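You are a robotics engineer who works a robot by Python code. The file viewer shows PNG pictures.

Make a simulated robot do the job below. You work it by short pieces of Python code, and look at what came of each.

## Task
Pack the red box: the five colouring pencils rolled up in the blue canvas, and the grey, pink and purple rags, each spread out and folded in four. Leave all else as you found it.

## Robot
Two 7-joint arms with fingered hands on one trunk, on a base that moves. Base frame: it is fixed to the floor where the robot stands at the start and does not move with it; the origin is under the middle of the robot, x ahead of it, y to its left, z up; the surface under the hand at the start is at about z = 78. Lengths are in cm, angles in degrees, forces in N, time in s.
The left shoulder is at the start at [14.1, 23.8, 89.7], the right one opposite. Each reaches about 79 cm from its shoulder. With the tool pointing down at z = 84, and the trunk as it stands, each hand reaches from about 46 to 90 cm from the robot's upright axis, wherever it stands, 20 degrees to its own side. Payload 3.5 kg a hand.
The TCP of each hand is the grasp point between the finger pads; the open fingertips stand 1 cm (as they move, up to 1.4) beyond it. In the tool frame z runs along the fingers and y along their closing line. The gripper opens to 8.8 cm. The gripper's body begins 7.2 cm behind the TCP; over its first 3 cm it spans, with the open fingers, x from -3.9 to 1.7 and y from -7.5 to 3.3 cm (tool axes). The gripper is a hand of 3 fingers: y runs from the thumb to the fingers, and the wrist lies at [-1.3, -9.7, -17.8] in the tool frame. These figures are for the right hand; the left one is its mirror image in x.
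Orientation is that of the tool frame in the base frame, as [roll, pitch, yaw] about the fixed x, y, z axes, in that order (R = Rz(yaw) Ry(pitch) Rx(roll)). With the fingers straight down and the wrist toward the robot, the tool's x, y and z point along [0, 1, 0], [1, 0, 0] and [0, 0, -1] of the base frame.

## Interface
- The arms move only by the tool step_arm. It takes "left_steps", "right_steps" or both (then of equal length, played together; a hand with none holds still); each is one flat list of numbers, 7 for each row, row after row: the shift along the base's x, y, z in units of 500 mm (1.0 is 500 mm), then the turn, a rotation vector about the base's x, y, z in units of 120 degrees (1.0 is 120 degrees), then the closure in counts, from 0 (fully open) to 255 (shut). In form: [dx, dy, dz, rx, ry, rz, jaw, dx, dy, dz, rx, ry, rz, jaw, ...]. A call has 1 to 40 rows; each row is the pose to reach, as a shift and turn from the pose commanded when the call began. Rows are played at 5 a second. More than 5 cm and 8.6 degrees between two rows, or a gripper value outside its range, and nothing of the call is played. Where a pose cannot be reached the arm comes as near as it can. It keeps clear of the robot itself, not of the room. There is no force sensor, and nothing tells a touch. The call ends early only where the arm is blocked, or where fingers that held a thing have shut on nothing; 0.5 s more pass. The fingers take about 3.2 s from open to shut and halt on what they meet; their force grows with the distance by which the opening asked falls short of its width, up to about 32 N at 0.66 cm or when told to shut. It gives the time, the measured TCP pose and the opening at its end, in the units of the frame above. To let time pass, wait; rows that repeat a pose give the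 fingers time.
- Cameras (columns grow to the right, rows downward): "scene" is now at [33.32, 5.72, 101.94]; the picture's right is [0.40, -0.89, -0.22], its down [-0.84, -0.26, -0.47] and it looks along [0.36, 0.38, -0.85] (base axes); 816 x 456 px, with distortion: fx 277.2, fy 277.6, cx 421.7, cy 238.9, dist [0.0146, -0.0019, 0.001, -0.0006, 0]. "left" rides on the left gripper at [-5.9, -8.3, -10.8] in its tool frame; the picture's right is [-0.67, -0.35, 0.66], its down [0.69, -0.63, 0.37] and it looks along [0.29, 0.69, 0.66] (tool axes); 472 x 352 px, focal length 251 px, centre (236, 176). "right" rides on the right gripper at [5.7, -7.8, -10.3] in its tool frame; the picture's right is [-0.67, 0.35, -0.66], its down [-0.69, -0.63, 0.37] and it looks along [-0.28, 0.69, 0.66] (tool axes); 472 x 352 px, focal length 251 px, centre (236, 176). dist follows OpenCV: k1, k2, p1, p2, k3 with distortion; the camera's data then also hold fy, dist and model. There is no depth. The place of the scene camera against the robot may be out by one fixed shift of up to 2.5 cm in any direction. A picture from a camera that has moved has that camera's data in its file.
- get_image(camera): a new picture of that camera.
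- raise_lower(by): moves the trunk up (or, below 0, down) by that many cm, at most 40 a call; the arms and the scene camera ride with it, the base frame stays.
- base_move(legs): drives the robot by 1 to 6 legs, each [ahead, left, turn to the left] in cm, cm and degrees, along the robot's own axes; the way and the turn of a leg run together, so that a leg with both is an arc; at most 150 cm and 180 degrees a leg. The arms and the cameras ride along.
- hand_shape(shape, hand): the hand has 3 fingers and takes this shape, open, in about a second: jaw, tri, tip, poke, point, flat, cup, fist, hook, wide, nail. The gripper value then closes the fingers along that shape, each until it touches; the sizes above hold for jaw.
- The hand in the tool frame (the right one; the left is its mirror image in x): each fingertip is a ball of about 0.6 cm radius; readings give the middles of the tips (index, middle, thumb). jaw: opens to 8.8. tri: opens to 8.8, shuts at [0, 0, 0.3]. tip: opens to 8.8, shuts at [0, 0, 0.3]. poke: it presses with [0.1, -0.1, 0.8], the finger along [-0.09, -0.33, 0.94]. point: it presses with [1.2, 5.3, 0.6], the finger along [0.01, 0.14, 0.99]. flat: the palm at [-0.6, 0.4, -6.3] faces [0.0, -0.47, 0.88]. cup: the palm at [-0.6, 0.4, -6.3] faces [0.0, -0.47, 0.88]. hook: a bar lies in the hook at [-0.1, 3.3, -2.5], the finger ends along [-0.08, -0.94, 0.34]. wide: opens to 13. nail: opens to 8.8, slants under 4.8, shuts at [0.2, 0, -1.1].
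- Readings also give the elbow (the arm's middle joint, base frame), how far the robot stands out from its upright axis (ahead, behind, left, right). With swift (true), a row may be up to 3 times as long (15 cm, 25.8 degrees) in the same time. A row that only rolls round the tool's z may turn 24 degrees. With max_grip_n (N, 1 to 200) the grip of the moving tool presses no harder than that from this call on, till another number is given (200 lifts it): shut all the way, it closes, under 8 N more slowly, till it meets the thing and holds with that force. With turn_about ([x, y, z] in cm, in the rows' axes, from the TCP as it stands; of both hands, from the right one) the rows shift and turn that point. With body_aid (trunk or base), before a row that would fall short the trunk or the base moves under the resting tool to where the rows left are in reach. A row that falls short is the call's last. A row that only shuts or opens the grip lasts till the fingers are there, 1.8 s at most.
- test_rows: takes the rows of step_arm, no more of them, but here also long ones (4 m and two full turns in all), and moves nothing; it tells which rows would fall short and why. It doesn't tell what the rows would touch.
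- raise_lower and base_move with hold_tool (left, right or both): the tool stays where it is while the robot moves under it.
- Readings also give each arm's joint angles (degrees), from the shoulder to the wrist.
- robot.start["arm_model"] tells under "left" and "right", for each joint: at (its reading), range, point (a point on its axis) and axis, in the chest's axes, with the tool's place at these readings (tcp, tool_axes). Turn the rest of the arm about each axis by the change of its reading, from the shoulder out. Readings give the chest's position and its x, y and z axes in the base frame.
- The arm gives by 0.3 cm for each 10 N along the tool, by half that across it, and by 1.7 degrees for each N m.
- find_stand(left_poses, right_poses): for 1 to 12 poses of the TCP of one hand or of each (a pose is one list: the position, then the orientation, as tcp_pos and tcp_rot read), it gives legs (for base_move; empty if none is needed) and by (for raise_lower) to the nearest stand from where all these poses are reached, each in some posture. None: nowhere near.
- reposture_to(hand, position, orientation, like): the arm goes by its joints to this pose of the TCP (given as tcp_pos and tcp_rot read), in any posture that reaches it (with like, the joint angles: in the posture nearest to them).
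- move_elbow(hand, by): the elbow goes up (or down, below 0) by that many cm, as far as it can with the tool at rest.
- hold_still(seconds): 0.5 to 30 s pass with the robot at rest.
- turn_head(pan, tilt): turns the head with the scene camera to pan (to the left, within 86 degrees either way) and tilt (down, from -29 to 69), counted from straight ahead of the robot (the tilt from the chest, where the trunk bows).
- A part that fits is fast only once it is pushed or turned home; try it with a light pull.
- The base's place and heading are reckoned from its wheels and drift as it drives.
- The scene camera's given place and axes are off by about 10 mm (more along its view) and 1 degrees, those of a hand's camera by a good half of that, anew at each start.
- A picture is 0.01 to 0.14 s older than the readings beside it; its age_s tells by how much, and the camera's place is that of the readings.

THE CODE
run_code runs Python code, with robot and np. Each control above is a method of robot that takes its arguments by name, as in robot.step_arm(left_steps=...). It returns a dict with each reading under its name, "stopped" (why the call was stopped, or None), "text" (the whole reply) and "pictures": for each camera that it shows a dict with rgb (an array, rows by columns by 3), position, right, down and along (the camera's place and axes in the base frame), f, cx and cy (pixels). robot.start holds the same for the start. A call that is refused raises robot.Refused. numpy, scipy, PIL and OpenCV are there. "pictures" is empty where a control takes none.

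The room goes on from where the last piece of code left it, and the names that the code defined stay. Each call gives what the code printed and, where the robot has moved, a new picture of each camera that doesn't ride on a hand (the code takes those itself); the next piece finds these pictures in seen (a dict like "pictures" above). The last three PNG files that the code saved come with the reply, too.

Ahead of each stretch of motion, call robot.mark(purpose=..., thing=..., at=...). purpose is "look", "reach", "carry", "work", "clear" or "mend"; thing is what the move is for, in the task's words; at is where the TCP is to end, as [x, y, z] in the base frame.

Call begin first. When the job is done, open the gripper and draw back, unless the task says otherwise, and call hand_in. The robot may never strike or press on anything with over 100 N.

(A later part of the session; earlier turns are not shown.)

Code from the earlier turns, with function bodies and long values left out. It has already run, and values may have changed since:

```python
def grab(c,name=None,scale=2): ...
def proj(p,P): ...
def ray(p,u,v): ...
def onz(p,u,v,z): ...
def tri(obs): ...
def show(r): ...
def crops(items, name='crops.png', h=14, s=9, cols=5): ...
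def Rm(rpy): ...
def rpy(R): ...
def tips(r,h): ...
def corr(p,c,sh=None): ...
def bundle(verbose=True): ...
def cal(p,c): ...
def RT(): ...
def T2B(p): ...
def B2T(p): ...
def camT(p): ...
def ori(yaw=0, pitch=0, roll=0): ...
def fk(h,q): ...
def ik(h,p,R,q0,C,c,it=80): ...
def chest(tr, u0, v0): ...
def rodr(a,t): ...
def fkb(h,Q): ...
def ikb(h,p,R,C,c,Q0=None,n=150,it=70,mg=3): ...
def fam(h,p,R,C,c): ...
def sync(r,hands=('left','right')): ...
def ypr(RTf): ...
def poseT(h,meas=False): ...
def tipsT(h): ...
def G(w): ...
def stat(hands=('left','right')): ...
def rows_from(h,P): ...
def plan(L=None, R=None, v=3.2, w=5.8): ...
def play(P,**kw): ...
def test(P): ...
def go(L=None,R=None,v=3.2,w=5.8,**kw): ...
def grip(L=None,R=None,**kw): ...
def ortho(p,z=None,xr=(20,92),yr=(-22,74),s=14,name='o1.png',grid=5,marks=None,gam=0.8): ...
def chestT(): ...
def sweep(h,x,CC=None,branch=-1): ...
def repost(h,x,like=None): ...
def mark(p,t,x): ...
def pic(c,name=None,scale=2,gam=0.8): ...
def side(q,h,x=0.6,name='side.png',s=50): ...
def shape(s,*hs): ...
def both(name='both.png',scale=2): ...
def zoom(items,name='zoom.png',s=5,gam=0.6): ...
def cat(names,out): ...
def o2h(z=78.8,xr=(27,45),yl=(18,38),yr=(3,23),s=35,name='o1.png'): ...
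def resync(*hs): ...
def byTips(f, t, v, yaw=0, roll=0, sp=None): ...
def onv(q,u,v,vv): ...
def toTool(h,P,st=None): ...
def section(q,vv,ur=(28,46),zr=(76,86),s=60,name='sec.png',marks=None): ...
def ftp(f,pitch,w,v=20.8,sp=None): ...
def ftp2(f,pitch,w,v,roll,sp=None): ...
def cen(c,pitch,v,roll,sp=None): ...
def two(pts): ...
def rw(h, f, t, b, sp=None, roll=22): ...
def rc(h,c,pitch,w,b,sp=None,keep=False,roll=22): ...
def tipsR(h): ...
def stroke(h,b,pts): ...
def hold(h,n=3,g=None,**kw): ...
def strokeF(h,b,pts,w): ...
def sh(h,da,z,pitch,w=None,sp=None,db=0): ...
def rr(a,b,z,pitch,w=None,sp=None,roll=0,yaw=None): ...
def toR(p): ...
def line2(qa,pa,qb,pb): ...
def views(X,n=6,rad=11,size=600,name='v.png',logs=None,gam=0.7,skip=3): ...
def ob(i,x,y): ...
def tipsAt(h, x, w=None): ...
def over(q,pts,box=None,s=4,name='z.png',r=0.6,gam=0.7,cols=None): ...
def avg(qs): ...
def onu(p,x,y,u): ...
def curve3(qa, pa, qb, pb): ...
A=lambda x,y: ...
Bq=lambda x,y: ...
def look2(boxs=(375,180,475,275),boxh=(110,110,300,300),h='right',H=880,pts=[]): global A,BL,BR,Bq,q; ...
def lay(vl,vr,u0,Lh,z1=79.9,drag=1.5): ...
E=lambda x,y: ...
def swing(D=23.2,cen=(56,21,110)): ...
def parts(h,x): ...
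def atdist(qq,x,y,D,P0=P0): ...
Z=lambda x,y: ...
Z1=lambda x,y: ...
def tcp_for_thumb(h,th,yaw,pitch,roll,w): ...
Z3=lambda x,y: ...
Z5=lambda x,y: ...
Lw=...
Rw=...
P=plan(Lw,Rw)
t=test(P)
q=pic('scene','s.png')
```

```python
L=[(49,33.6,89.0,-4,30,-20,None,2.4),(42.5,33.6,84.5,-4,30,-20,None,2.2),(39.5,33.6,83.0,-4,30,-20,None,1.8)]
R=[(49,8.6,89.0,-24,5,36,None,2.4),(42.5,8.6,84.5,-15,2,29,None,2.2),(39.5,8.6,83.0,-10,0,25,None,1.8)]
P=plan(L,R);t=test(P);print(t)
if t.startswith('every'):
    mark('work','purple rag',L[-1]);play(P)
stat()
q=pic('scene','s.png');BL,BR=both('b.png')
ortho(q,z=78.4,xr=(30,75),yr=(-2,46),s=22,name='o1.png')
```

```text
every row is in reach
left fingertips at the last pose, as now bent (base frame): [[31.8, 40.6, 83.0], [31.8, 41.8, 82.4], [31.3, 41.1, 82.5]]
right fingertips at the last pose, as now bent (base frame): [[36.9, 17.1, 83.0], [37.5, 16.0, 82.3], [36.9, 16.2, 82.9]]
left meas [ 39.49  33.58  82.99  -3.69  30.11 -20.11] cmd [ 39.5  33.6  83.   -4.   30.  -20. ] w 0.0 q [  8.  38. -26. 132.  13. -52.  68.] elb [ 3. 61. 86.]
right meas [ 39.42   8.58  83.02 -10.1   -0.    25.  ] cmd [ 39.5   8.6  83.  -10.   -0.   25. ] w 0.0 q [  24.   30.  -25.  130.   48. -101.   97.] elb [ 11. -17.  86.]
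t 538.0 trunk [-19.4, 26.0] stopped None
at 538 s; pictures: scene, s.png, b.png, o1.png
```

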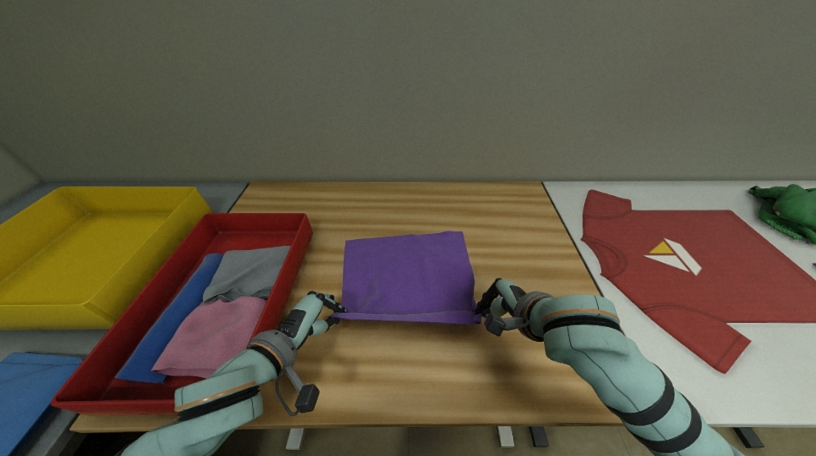

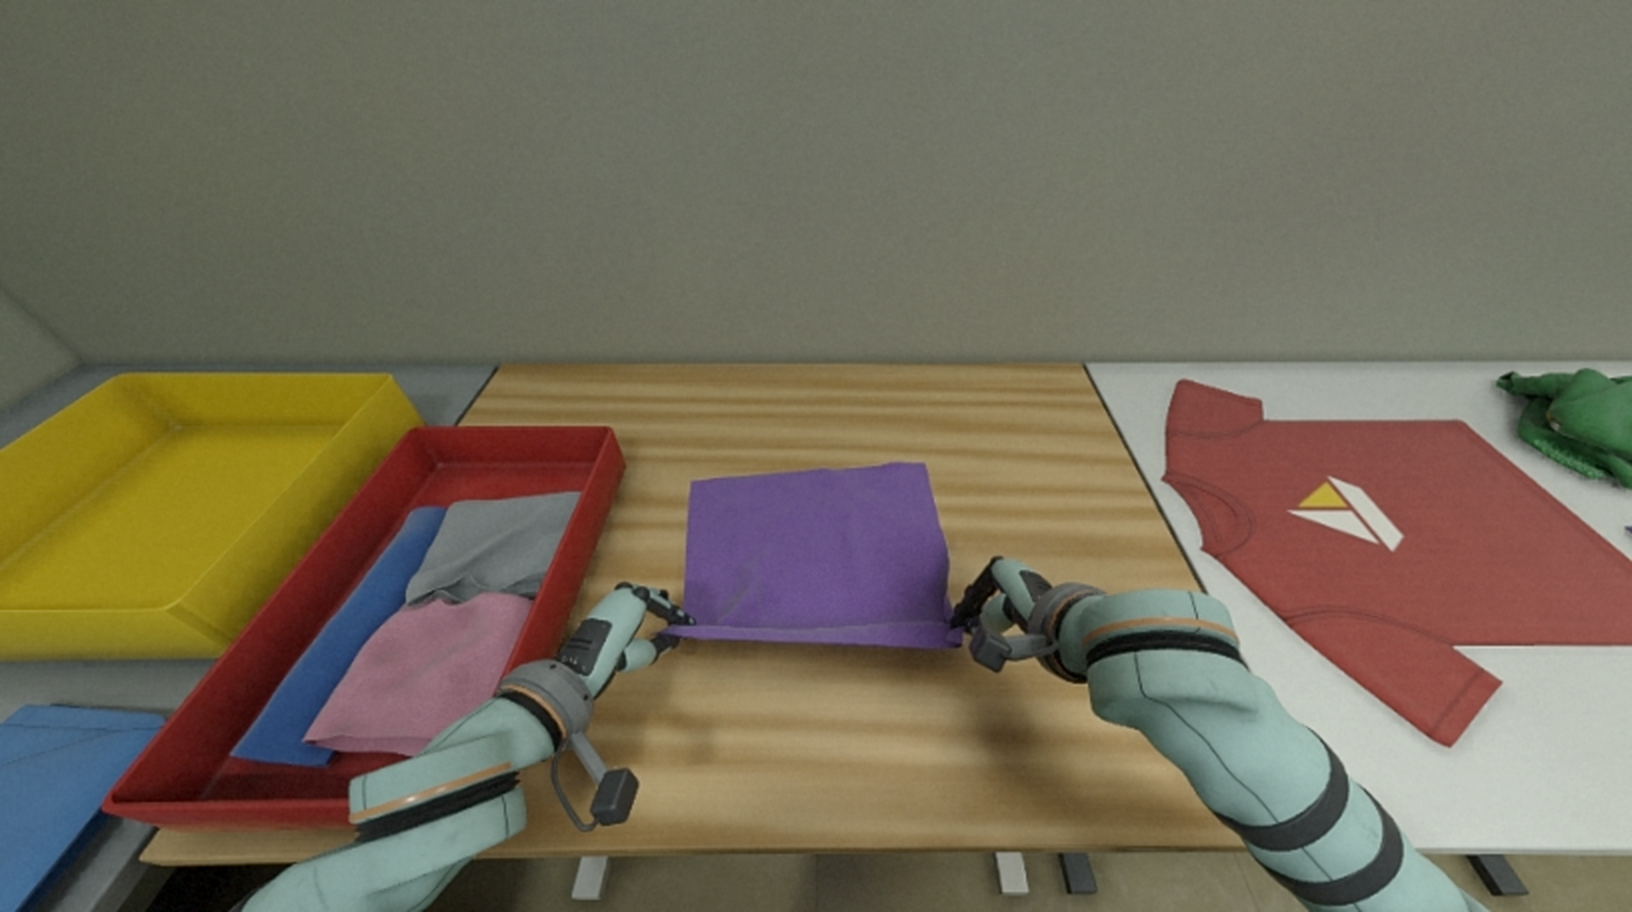

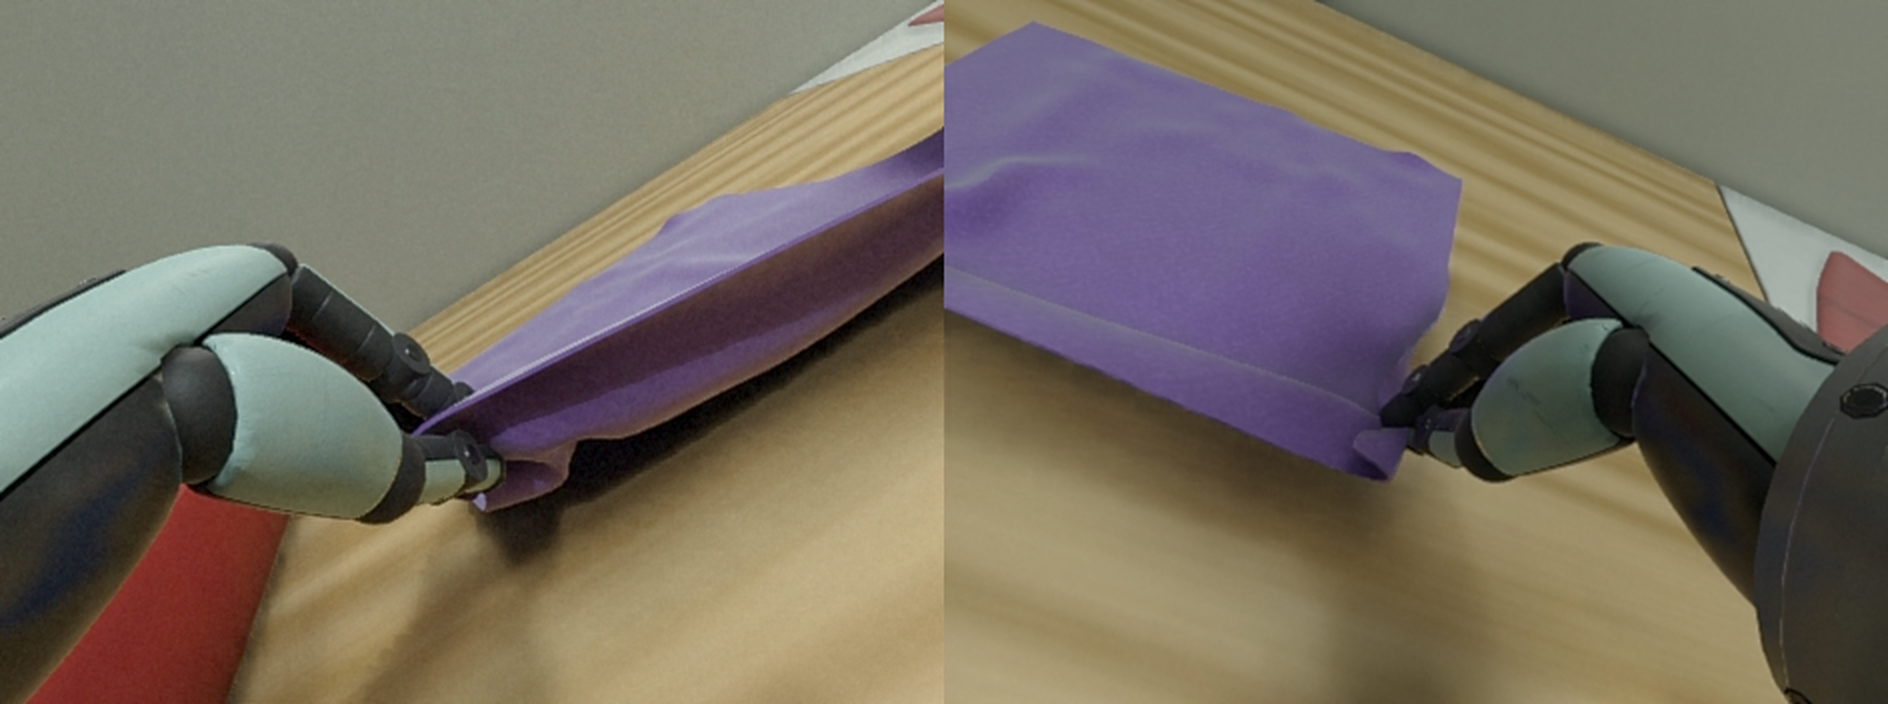

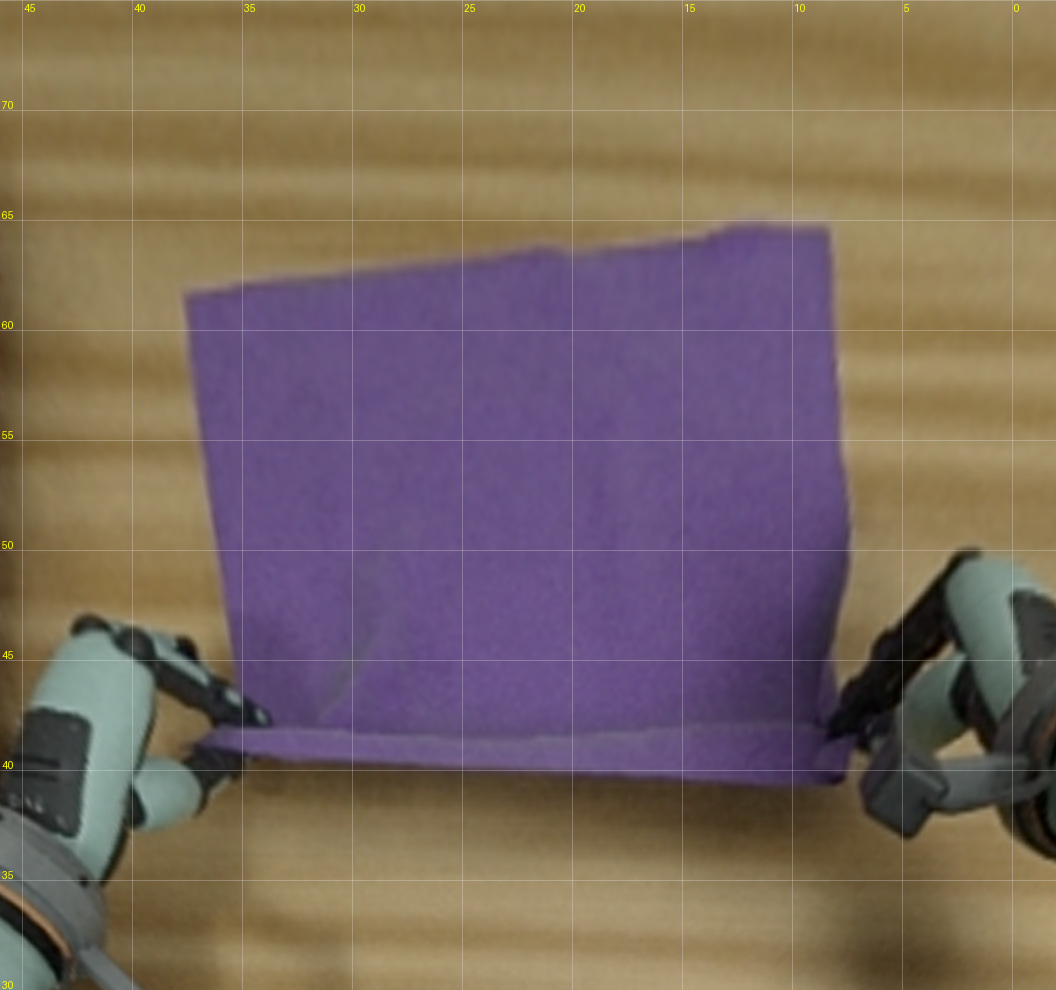

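```python
zoom([(BR,(170,170,270,260)),(BL,(185,180,305,275))],'z.png',8)
zoom([(q,(450,290,510,340)),(q,(315,285,375,335))],'z2.png',14)
print(tipsT('left'),tipsT('right'))
```

```text
[[39.7  32.93 83.  ]
 [39.86 34.1  82.51]
 [39.29 33.62 82.63]] [[39.67  9.07 82.95]
 [39.95  7.81 82.25]
 [39.47  8.09 82.82]]
at 538 s; pictures: z.png, z2.png
```

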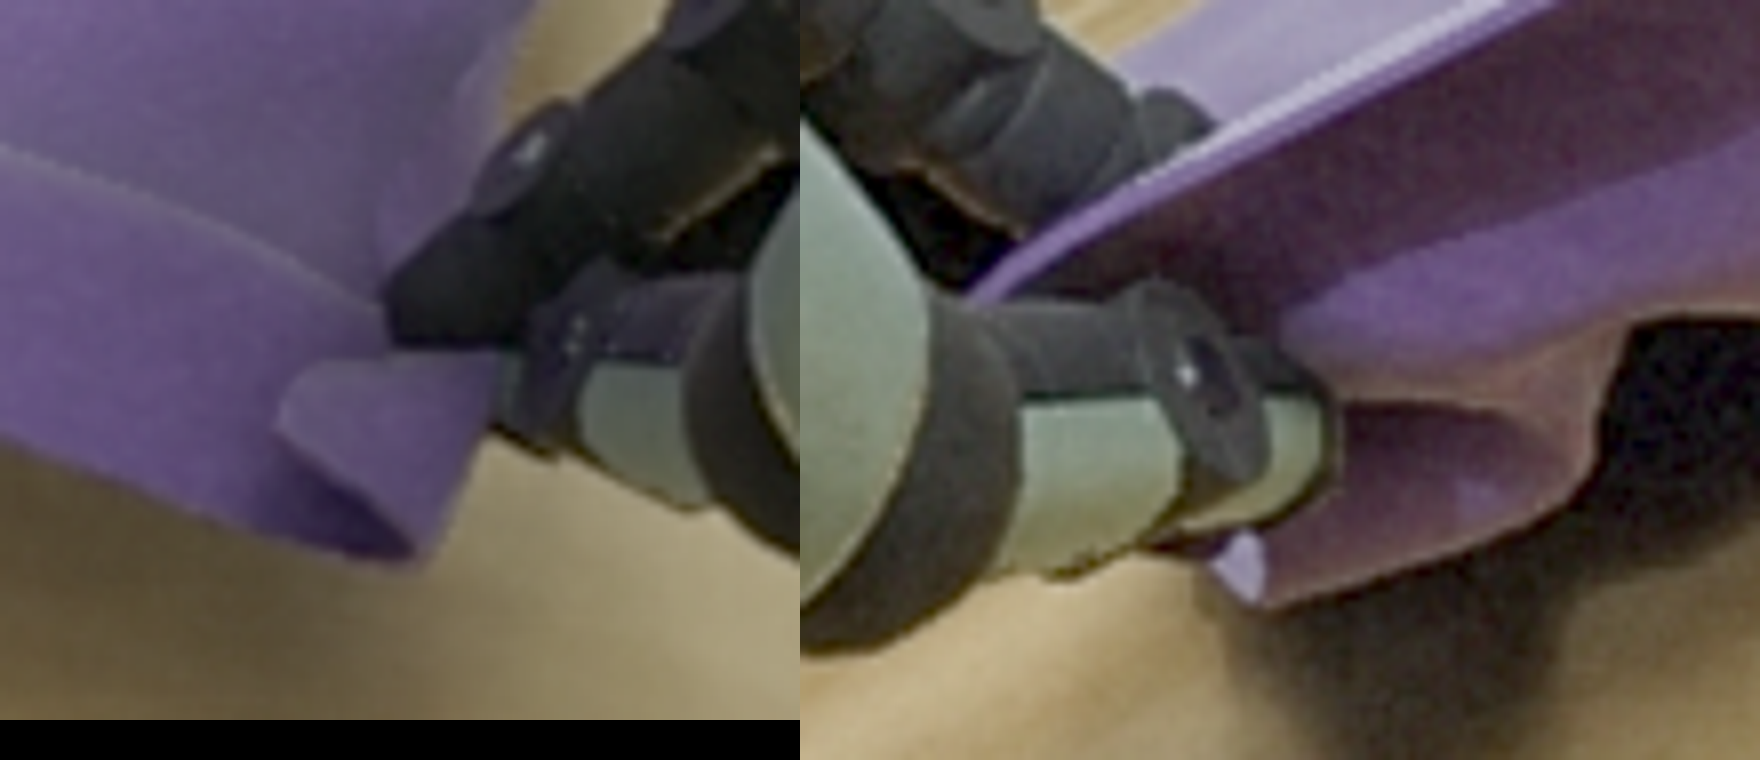

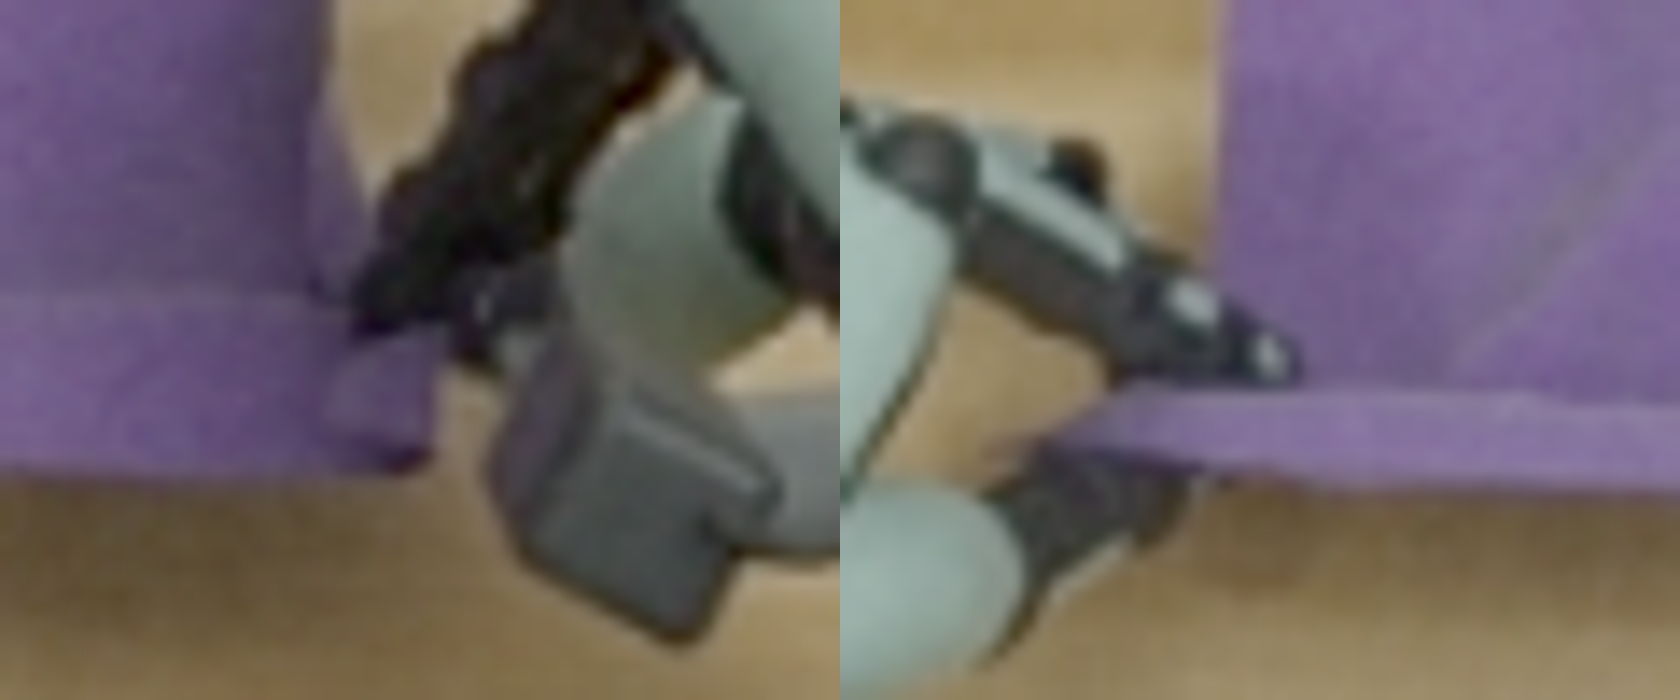

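```python
L=[(36.2,33.5,81.7,-4,30,-20,None,1.6),(35.3,33.3,80.0,-4,30,-20,None,1.2)]
R=[(36.4,8.0,81.8,-8,0,24,None,1.6),(36.7,7.7,80.1,-6,0,22,None,1.2)]
P=plan(L,R);t=test(P);print(t,parts('left',L[-1]),parts('right',R[-1]))
if t.startswith('every'):
    mark('work','purple rag',L[-1]);play(P)
stat()
q=pic('scene');BL,BR=both('b.png')
ortho(q,z=78.4,xr=(27,70),yr=(-2,46),s=22,name='o1.png')
```

```text
every row is in reach
left fingertips at the last pose, as now bent (base frame): [[27.8, 39.5, 80.0], [27.7, 40.7, 79.4], [27.3, 40.0, 79.5]]
right fingertips at the last pose, as now bent (base frame): [[34.3, 15.7, 80.0], [35.0, 14.6, 79.5], [34.4, 14.7, 80.0]] {'cam': [21.9, 32.4, 86.4], 'wrist': [19.3, 41.7, 89.3], 'b1': [35.9, 39.4, 86.4], 'b2': [26.5, 40.1, 81.0], 'b3': [25.2, 34.9, 82.6], 'thb': [27.7, 33.7, 81.8], 'pip': [38.7, 36.3, 85.4]} {'cam': [29.1, 9.9, 91.8], 'wrist': [26.2, 0.9, 96.1], 'b1': [39.3, 1.1, 85.3], 'b2': [28.6, 2.2, 85.3], 'b3': [29.1, 7.4, 87.4], 'thb': [31.0, 8.3, 85.5], 'pip': [41.8, 3.8, 83.1]}
left meas [ 35.21  33.28  80.03  -3.74  30.09 -20.22] cmd [ 35.3  33.3  80.   -4.   30.  -20. ] w 0.0 q [ -1.  37. -28. 133.   2. -46.  68.] elb [-2. 60. 86.]
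right meas [36.56  7.71 80.19 -6.24  0.09 21.9 ] cmd [36.7  7.7 80.1 -6.  -0.  22. ] w 0.0 q [ 19.  33. -28. 132.  44. -96.  92.] elb [  9. -19.  86.]
t 539.3 trunk [-19.4, 26.0] stopped None
at 539 s; pictures: scene, b.png, o1.png
```

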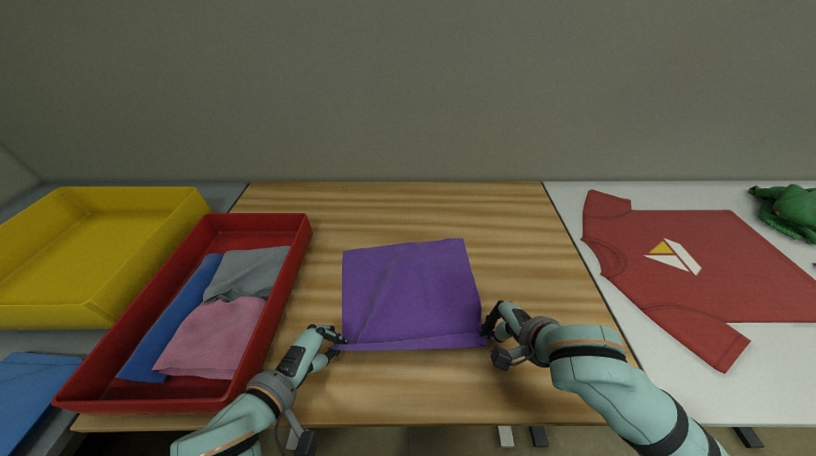

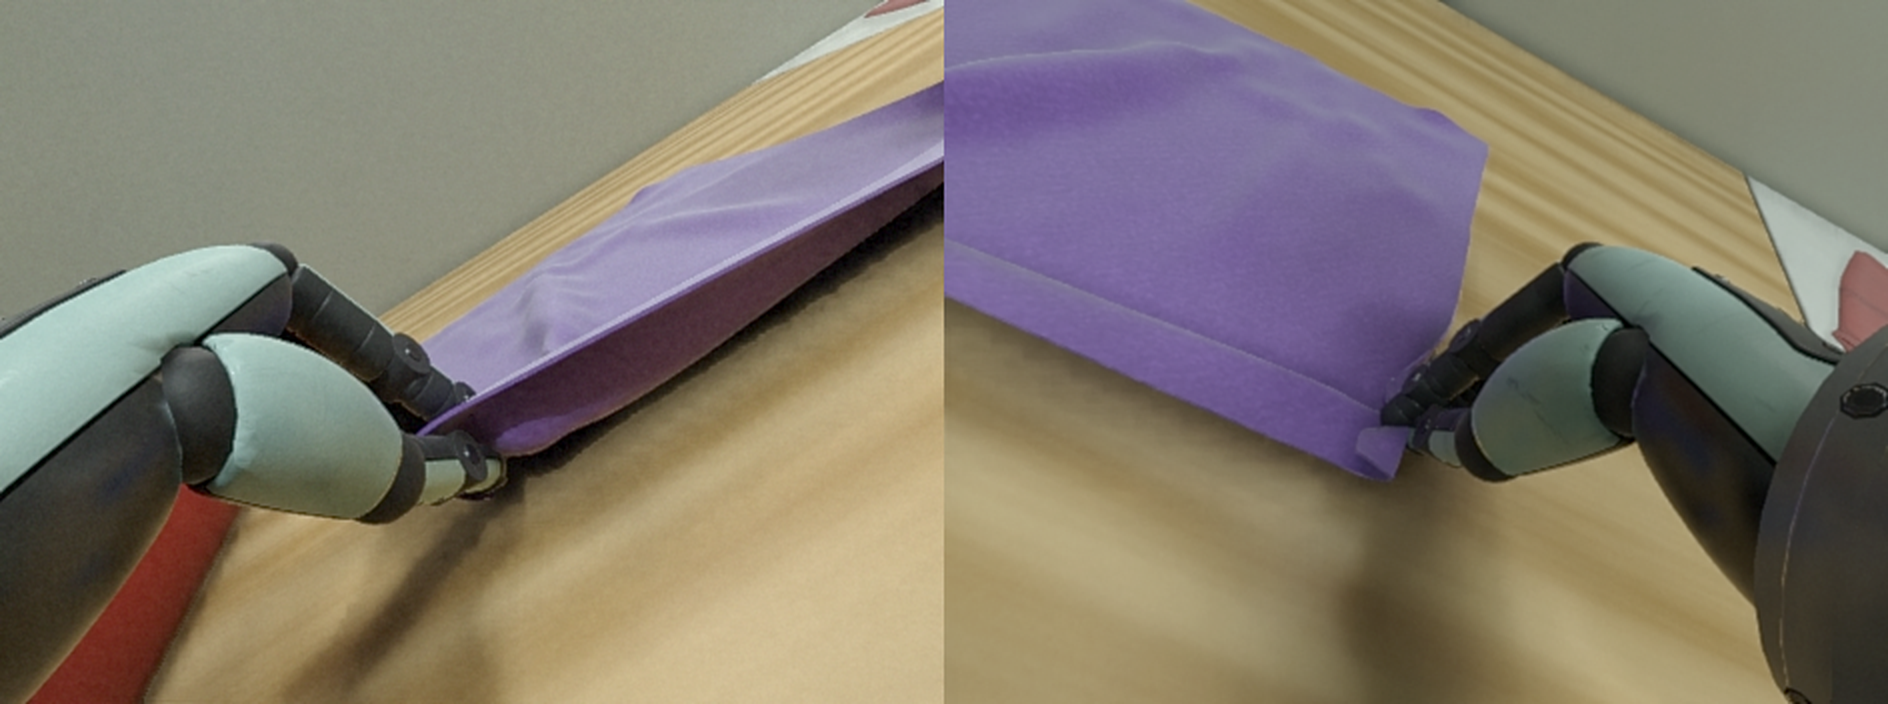

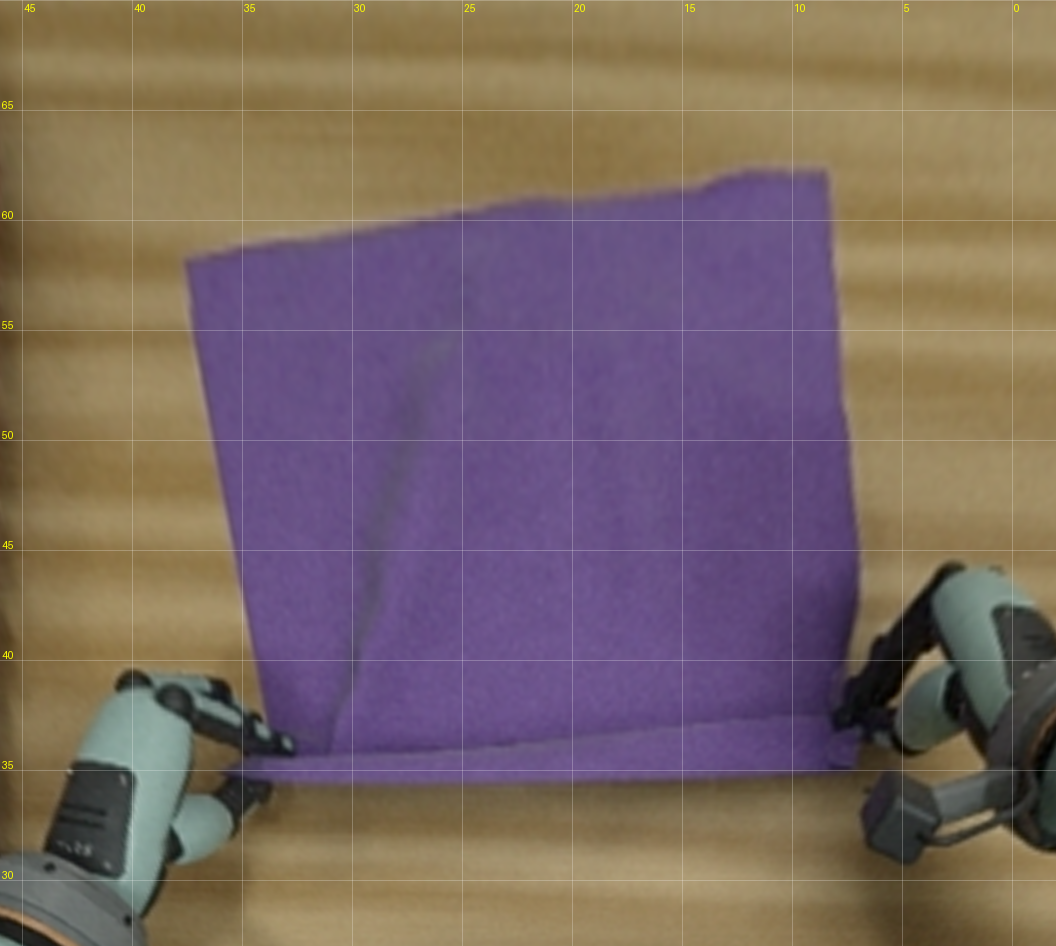

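```python
L=[(35.2,33.4,80.2,-4,29,-20,2.2,1.2),(32.5,33.6,79.9,-4,22,-17,2.2,1.2),(30.0,33.9,79.9,-3,15,-14,2.2,1.2),(29.8,34.3,82,-2,12,-10,2.4,1.8),(33,34.5,87,0,8,-5,2.8,2.5)]
R=[(36.6,7.6,80.3,-6,1,21,2.2,1.2),(34.6,5.8,80.0,-4,2,18,2.2,1.2),(32.8,3.8,80.0,-2,3,14,2.2,1.2),(32.6,3.4,82,0,3,10,2.4,1.8),(35,4.5,87,0,3,5,2.8,2.5)]
P=plan(L,R);t=test(P);print(t,parts('left',L[1]),parts('left',L[2]),parts('right',R[2]))
for x in L[:3]: print(tipsAt('left',x).round(1).tolist())
for x in R[:3]: print(tipsAt('right',x).round(1).tolist())
if t.startswith('every'):
    mark('clear','purple rag',L[-1]);play(P)
stat()
q=pic('scene');BL,BR=both('b.png')
ortho(q,z=78.4,xr=(24,68),yr=(-2,46),s=22,name='o1.png')
```

```text
left hand would fall short: row 9, 10, 11, 12 (row 9: joint 4 at its end (1 is at the shoulder); short by 0.8 cm and 3.0 degrees; the last pose is in reach with the trunk moved by 5.0 cm; with body_aid the robot looks for a place from which the rows are in reach)
left fingertips at the last pose, as now bent (base frame): [[25.3, 40.2, 86.8], [24.9, 41.4, 86.5], [24.6, 40.7, 86.6]]
right fingertips at the last pose, as now bent (base frame): [[33.3, 12.1, 86.8], [34.2, 11.0, 86.6], [33.6, 11.2, 87.0]] {'cam': [20.1, 32.0, 88.0], 'wrist': [17.8, 41.1, 91.7], 'b1': [33.8, 39.4, 86.5], 'b2': [23.8, 40.1, 82.4], 'b3': [22.8, 34.8, 83.9], 'thb': [25.2, 33.7, 82.7], 'pip': [36.6, 36.4, 85.0]} {'cam': [18.8, 31.4, 89.3], 'wrist': [16.6, 40.2, 93.8], 'b1': [31.9, 39.3, 86.6], 'b2': [21.5, 39.9, 83.8], 'b3': [20.9, 34.5, 85.1], 'thb': [23.1, 33.5, 83.6], 'pip': [34.6, 36.6, 84.6]} {'cam': [24.5, 7.1, 90.9], 'wrist': [22.0, -1.4, 96.4], 'b1': [35.6, -1.8, 86.2], 'b2': [24.8, -1.5, 85.6], 'b3': [24.9, 4.0, 87.0], 'thb': [26.9, 4.7, 85.0], 'pip': [38.0, 0.7, 83.7]}
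[[36.7, 32.7, 80.9], [37.0, 34.1, 80.5], [33.8, 33.4, 79.1]]
[[34.1, 32.9, 80.4], [34.3, 34.3, 80.0], [31.0, 33.6, 79.0]]
[[31.7, 33.3, 80.2], [31.8, 34.7, 79.9], [28.4, 33.9, 79.2]]
[[38.4, 8.0, 80.2], [38.2, 6.6, 79.7], [34.9, 7.9, 80.0]]
[[36.3, 6.2, 79.9], [36.3, 4.9, 79.5], [32.9, 6.0, 79.7]]
[[34.5, 4.3, 79.9], [34.5, 2.9, 79.6], [31.1, 3.9, 79.7]]
left meas [ 35.21  33.28  80.03  -3.74  30.09 -20.22] cmd [ 35.3  33.3  80.   -4.   30.  -20. ] w 0.0 q [ -1.  37. -28. 133.   2. -46.  68.] elb [-2. 60. 86.]
right meas [36.56  7.71 80.19 -6.24  0.09 21.9 ] cmd [36.7  7.7 80.1 -6.  -0.  22. ] w 0.0 q [ 19.  33. -28. 132.  44. -96.  92.] elb [  9. -19.  86.]
t 539.3 trunk [-19.4, 26.0] stopped None
at 539 s; pictures: scene, b.png, o1.png
```

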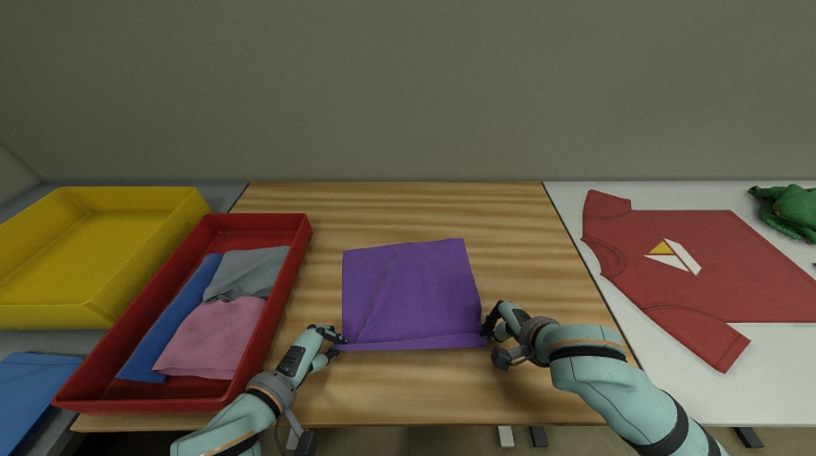

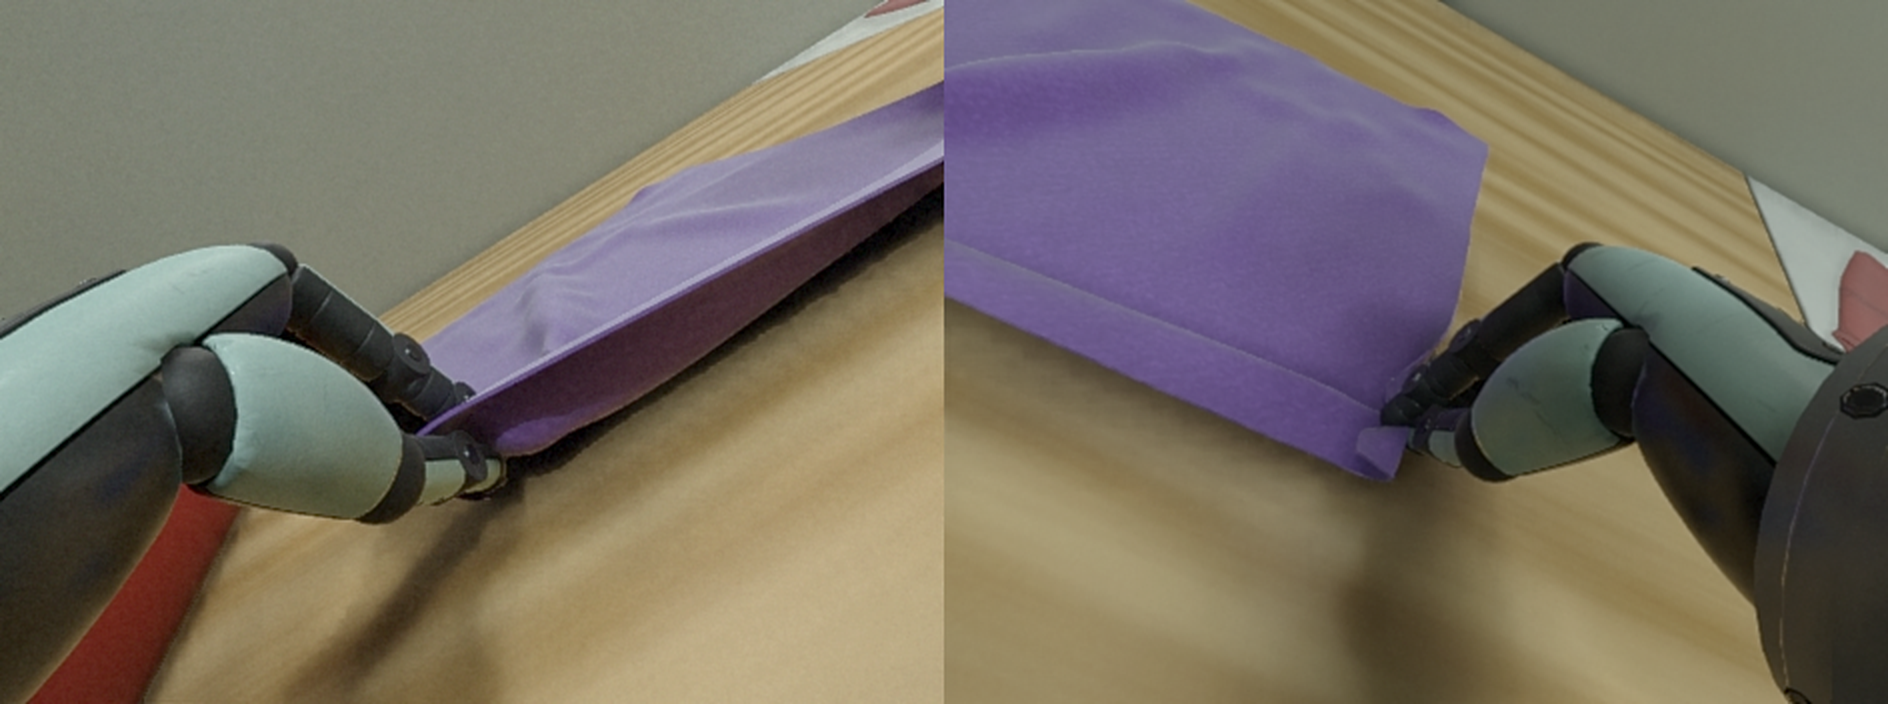

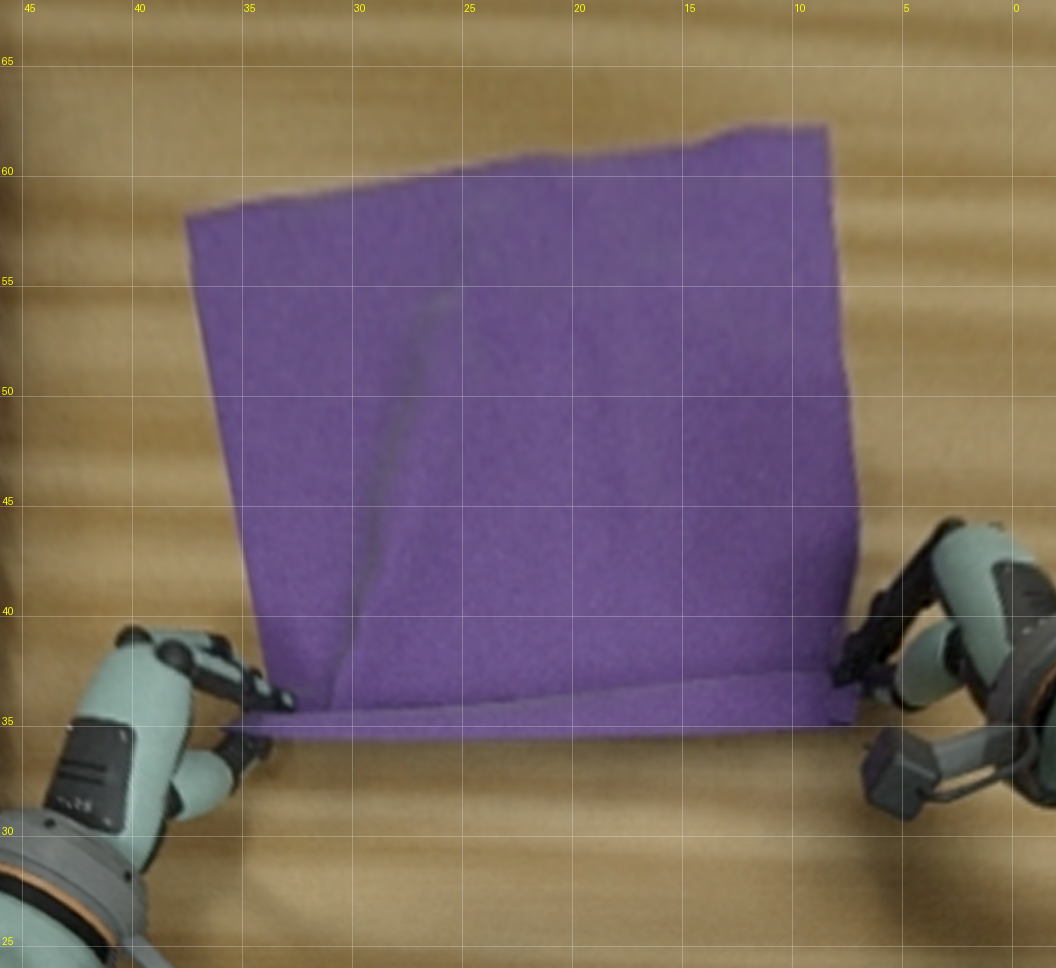

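```python
L=[(35.2,33.4,80.2,-4,28,-20,2.2,1.2),(32.7,33.8,79.9,-4,17,-17,2.2,1.2),(30.3,34.5,79.8,-3,7,-15,2.2,1.2),(30.3,35,82,-2,4,-12,2.4,1.8),(34,35,87,0,3,-5,2.8,2.5)]
P=plan(L,R);t=test(P);print(t)
if t.startswith('every'):
    mark('clear','purple rag',L[-1]);play(P)
    stat()
    q=pic('scene');BL,BR=both('b.png')
    ortho(q,z=78.4,xr=(24,68),yr=(-2,46),s=22,name='o1.png')
```

```text
left hand would fall short: row 10, 11, 12 (row 10: joint 4 at its end (1 is at the shoulder); short by 2.2 cm and 3.0 degrees; another posture of the arm reaches the last pose; with body_aid the robot looks for a place from which the rows are in reach)
left fingertips at the last pose, as now bent (base frame): [[26.2, 40.9, 86.8], [25.7, 42.1, 86.5], [25.5, 41.4, 86.7]]
right fingertips at the last pose, as now bent (base frame): [[33.3, 12.1, 86.8], [34.2, 11.0, 86.6], [33.6, 11.2, 87.0]]
at 539 s; pictures: scene
```

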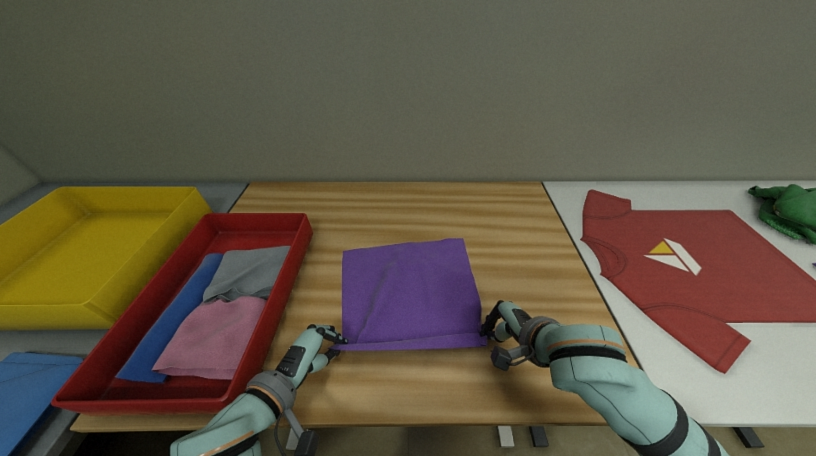

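```python
for L in ([(35.2,33.4,80.2,-4,28,-20,2.2,1.2),(32.7,33.8,79.9,-4,17,-18,2.2,1.2),(30.5,34.6,79.8,-3,7,-18,2.2,1.2),(31.2,35.6,82,-2,3,-18,2.4,1.8),(38,36,86,0,3,-10,2.8,2.5)],
          [(35.2,33.4,80.2,-4,28,-20,2.2,1.2),(32.7,33.8,79.9,-4,17,-18,2.2,1.2),(31,34.6,79.8,-3,7,-18,2.2,1.2),(32,36,82,-2,0,-20,2.4,1.8),(40,36,86,0,0,-12,2.8,2.5)]):
    R[-1]=(38,4.5,86,0,3,5,2.8,2.5)
    P=plan(L,R);t=test(P);print(t[:200],parts('left',L[3]))
    if t.startswith('every'):break
if t.startswith('every'):
    mark('clear','purple rag',L[-1]);play(P)
    stat()
    q=pic('scene');BL,BR=both('b.png')
    ortho(q,z=78.4,xr=(24,68),yr=(-2,46),s=22,name='o1.png')
```

```text
every row is in reach
left fingertips at the last pose, as now bent (base frame): [[29.9, 42.7, 85.8], [29.4, 43.9, 85.5], [29.2, 43.2, 85.7]]
right fingertips at the last pose, as now bent (base fram {'cam': [22.2, 33.6, 93.6], 'wrist': [20.9, 42.7, 98.0], 'b1': [34.4, 41.4, 87.8], 'b2': [23.6, 41.8, 87.2], 'b3': [23.4, 36.5, 89.0], 'thb': [25.2, 35.5, 87.1], 'pip': [36.6, 38.6, 85.5]}
left meas [37.99 36.05 85.97 -0.1   2.86 -9.91] cmd [ 38.  36.  86.  -0.   3. -10.] w 2.61 q [  27.   40.  -22.  136.   62. -112.   91.] elb [13. 61. 89.]
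right meas [38.03  4.46 86.01 -0.15  2.89  4.91] cmd [38.   4.5 86.   0.   3.   5. ] w 2.61 q [  31.   36.  -26.  136.   62. -124.   96.] elb [ 15. -19.  88.]
t 543.1 trunk [-19.4, 26.0] stopped None
at 543 s; pictures: scene, b.png, o1.png
```

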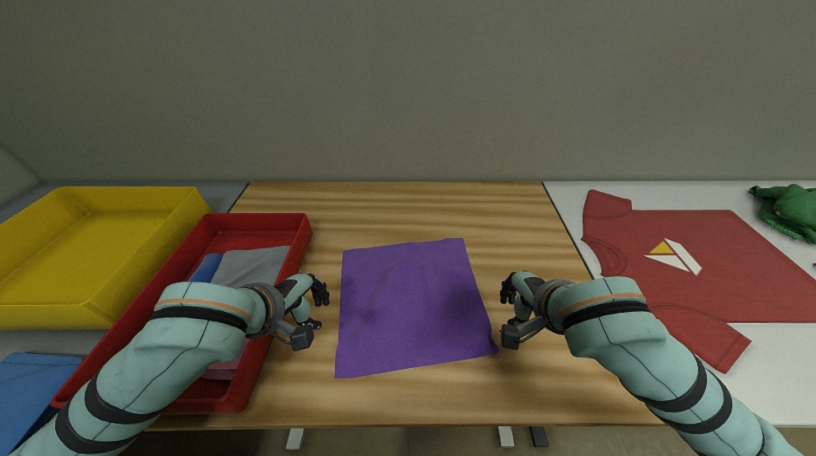

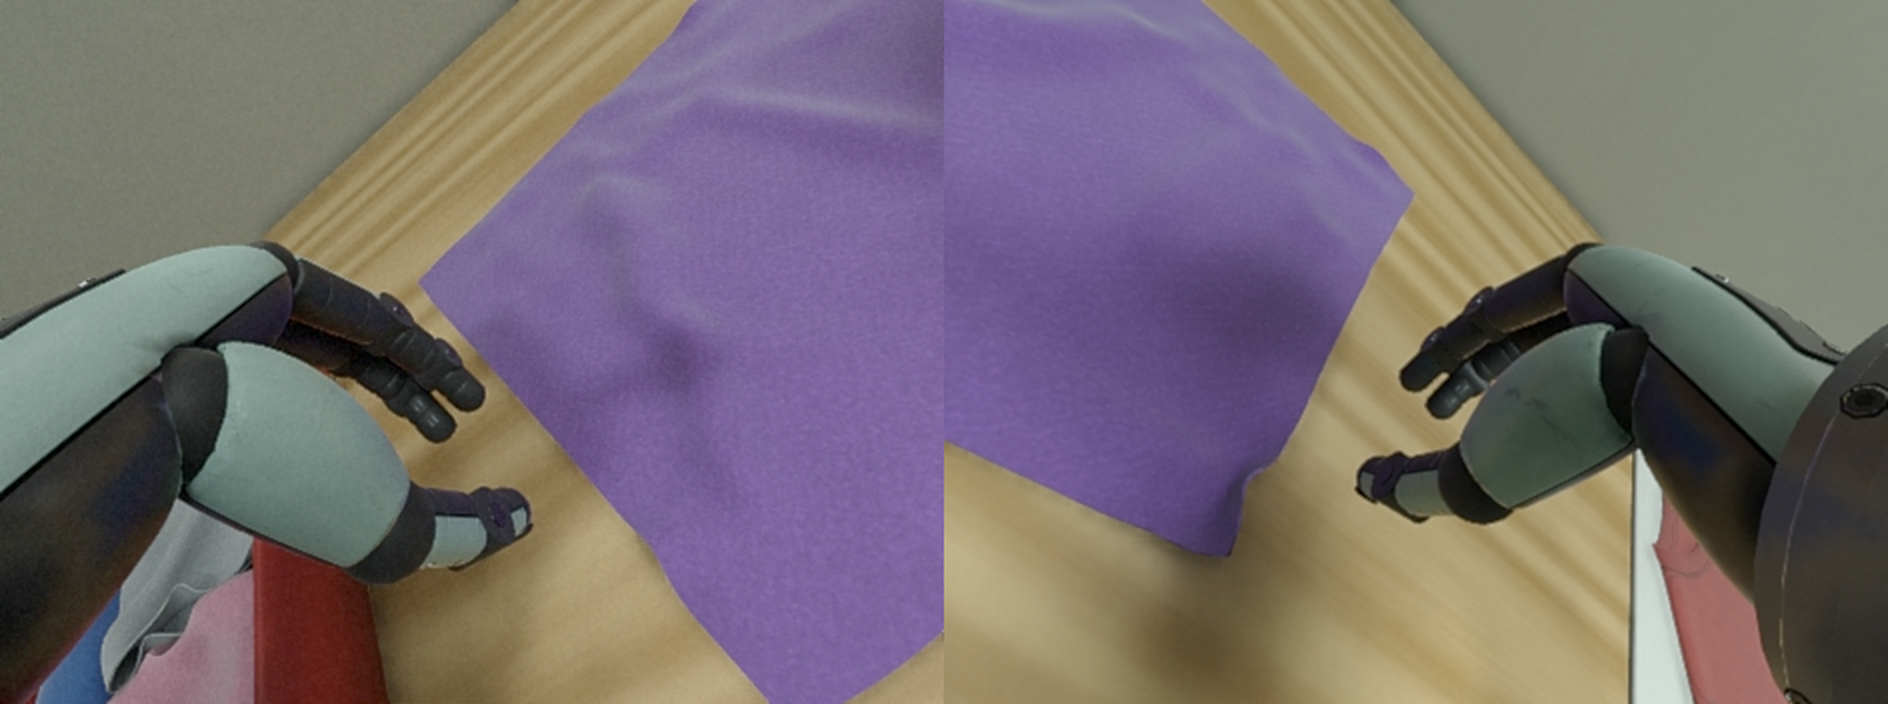

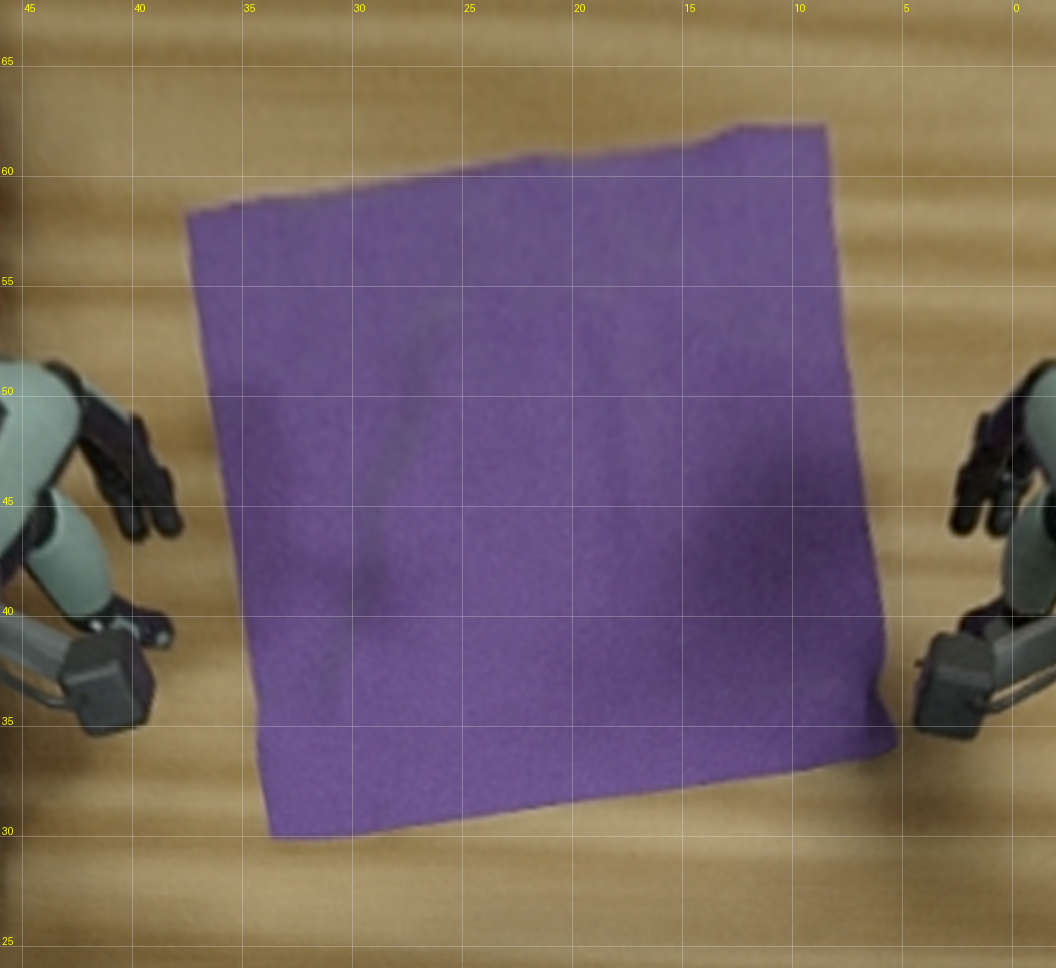

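```python
zoom([(BR,(100,200,200,300)),(q,(470,315,520,365))],'z.png',9)
o2h(z=78.4,xr=(27,64),yl=(20,42),yr=(0,22),s=26)
```

```text
at 543 s; pictures: z.png, o1.png
```

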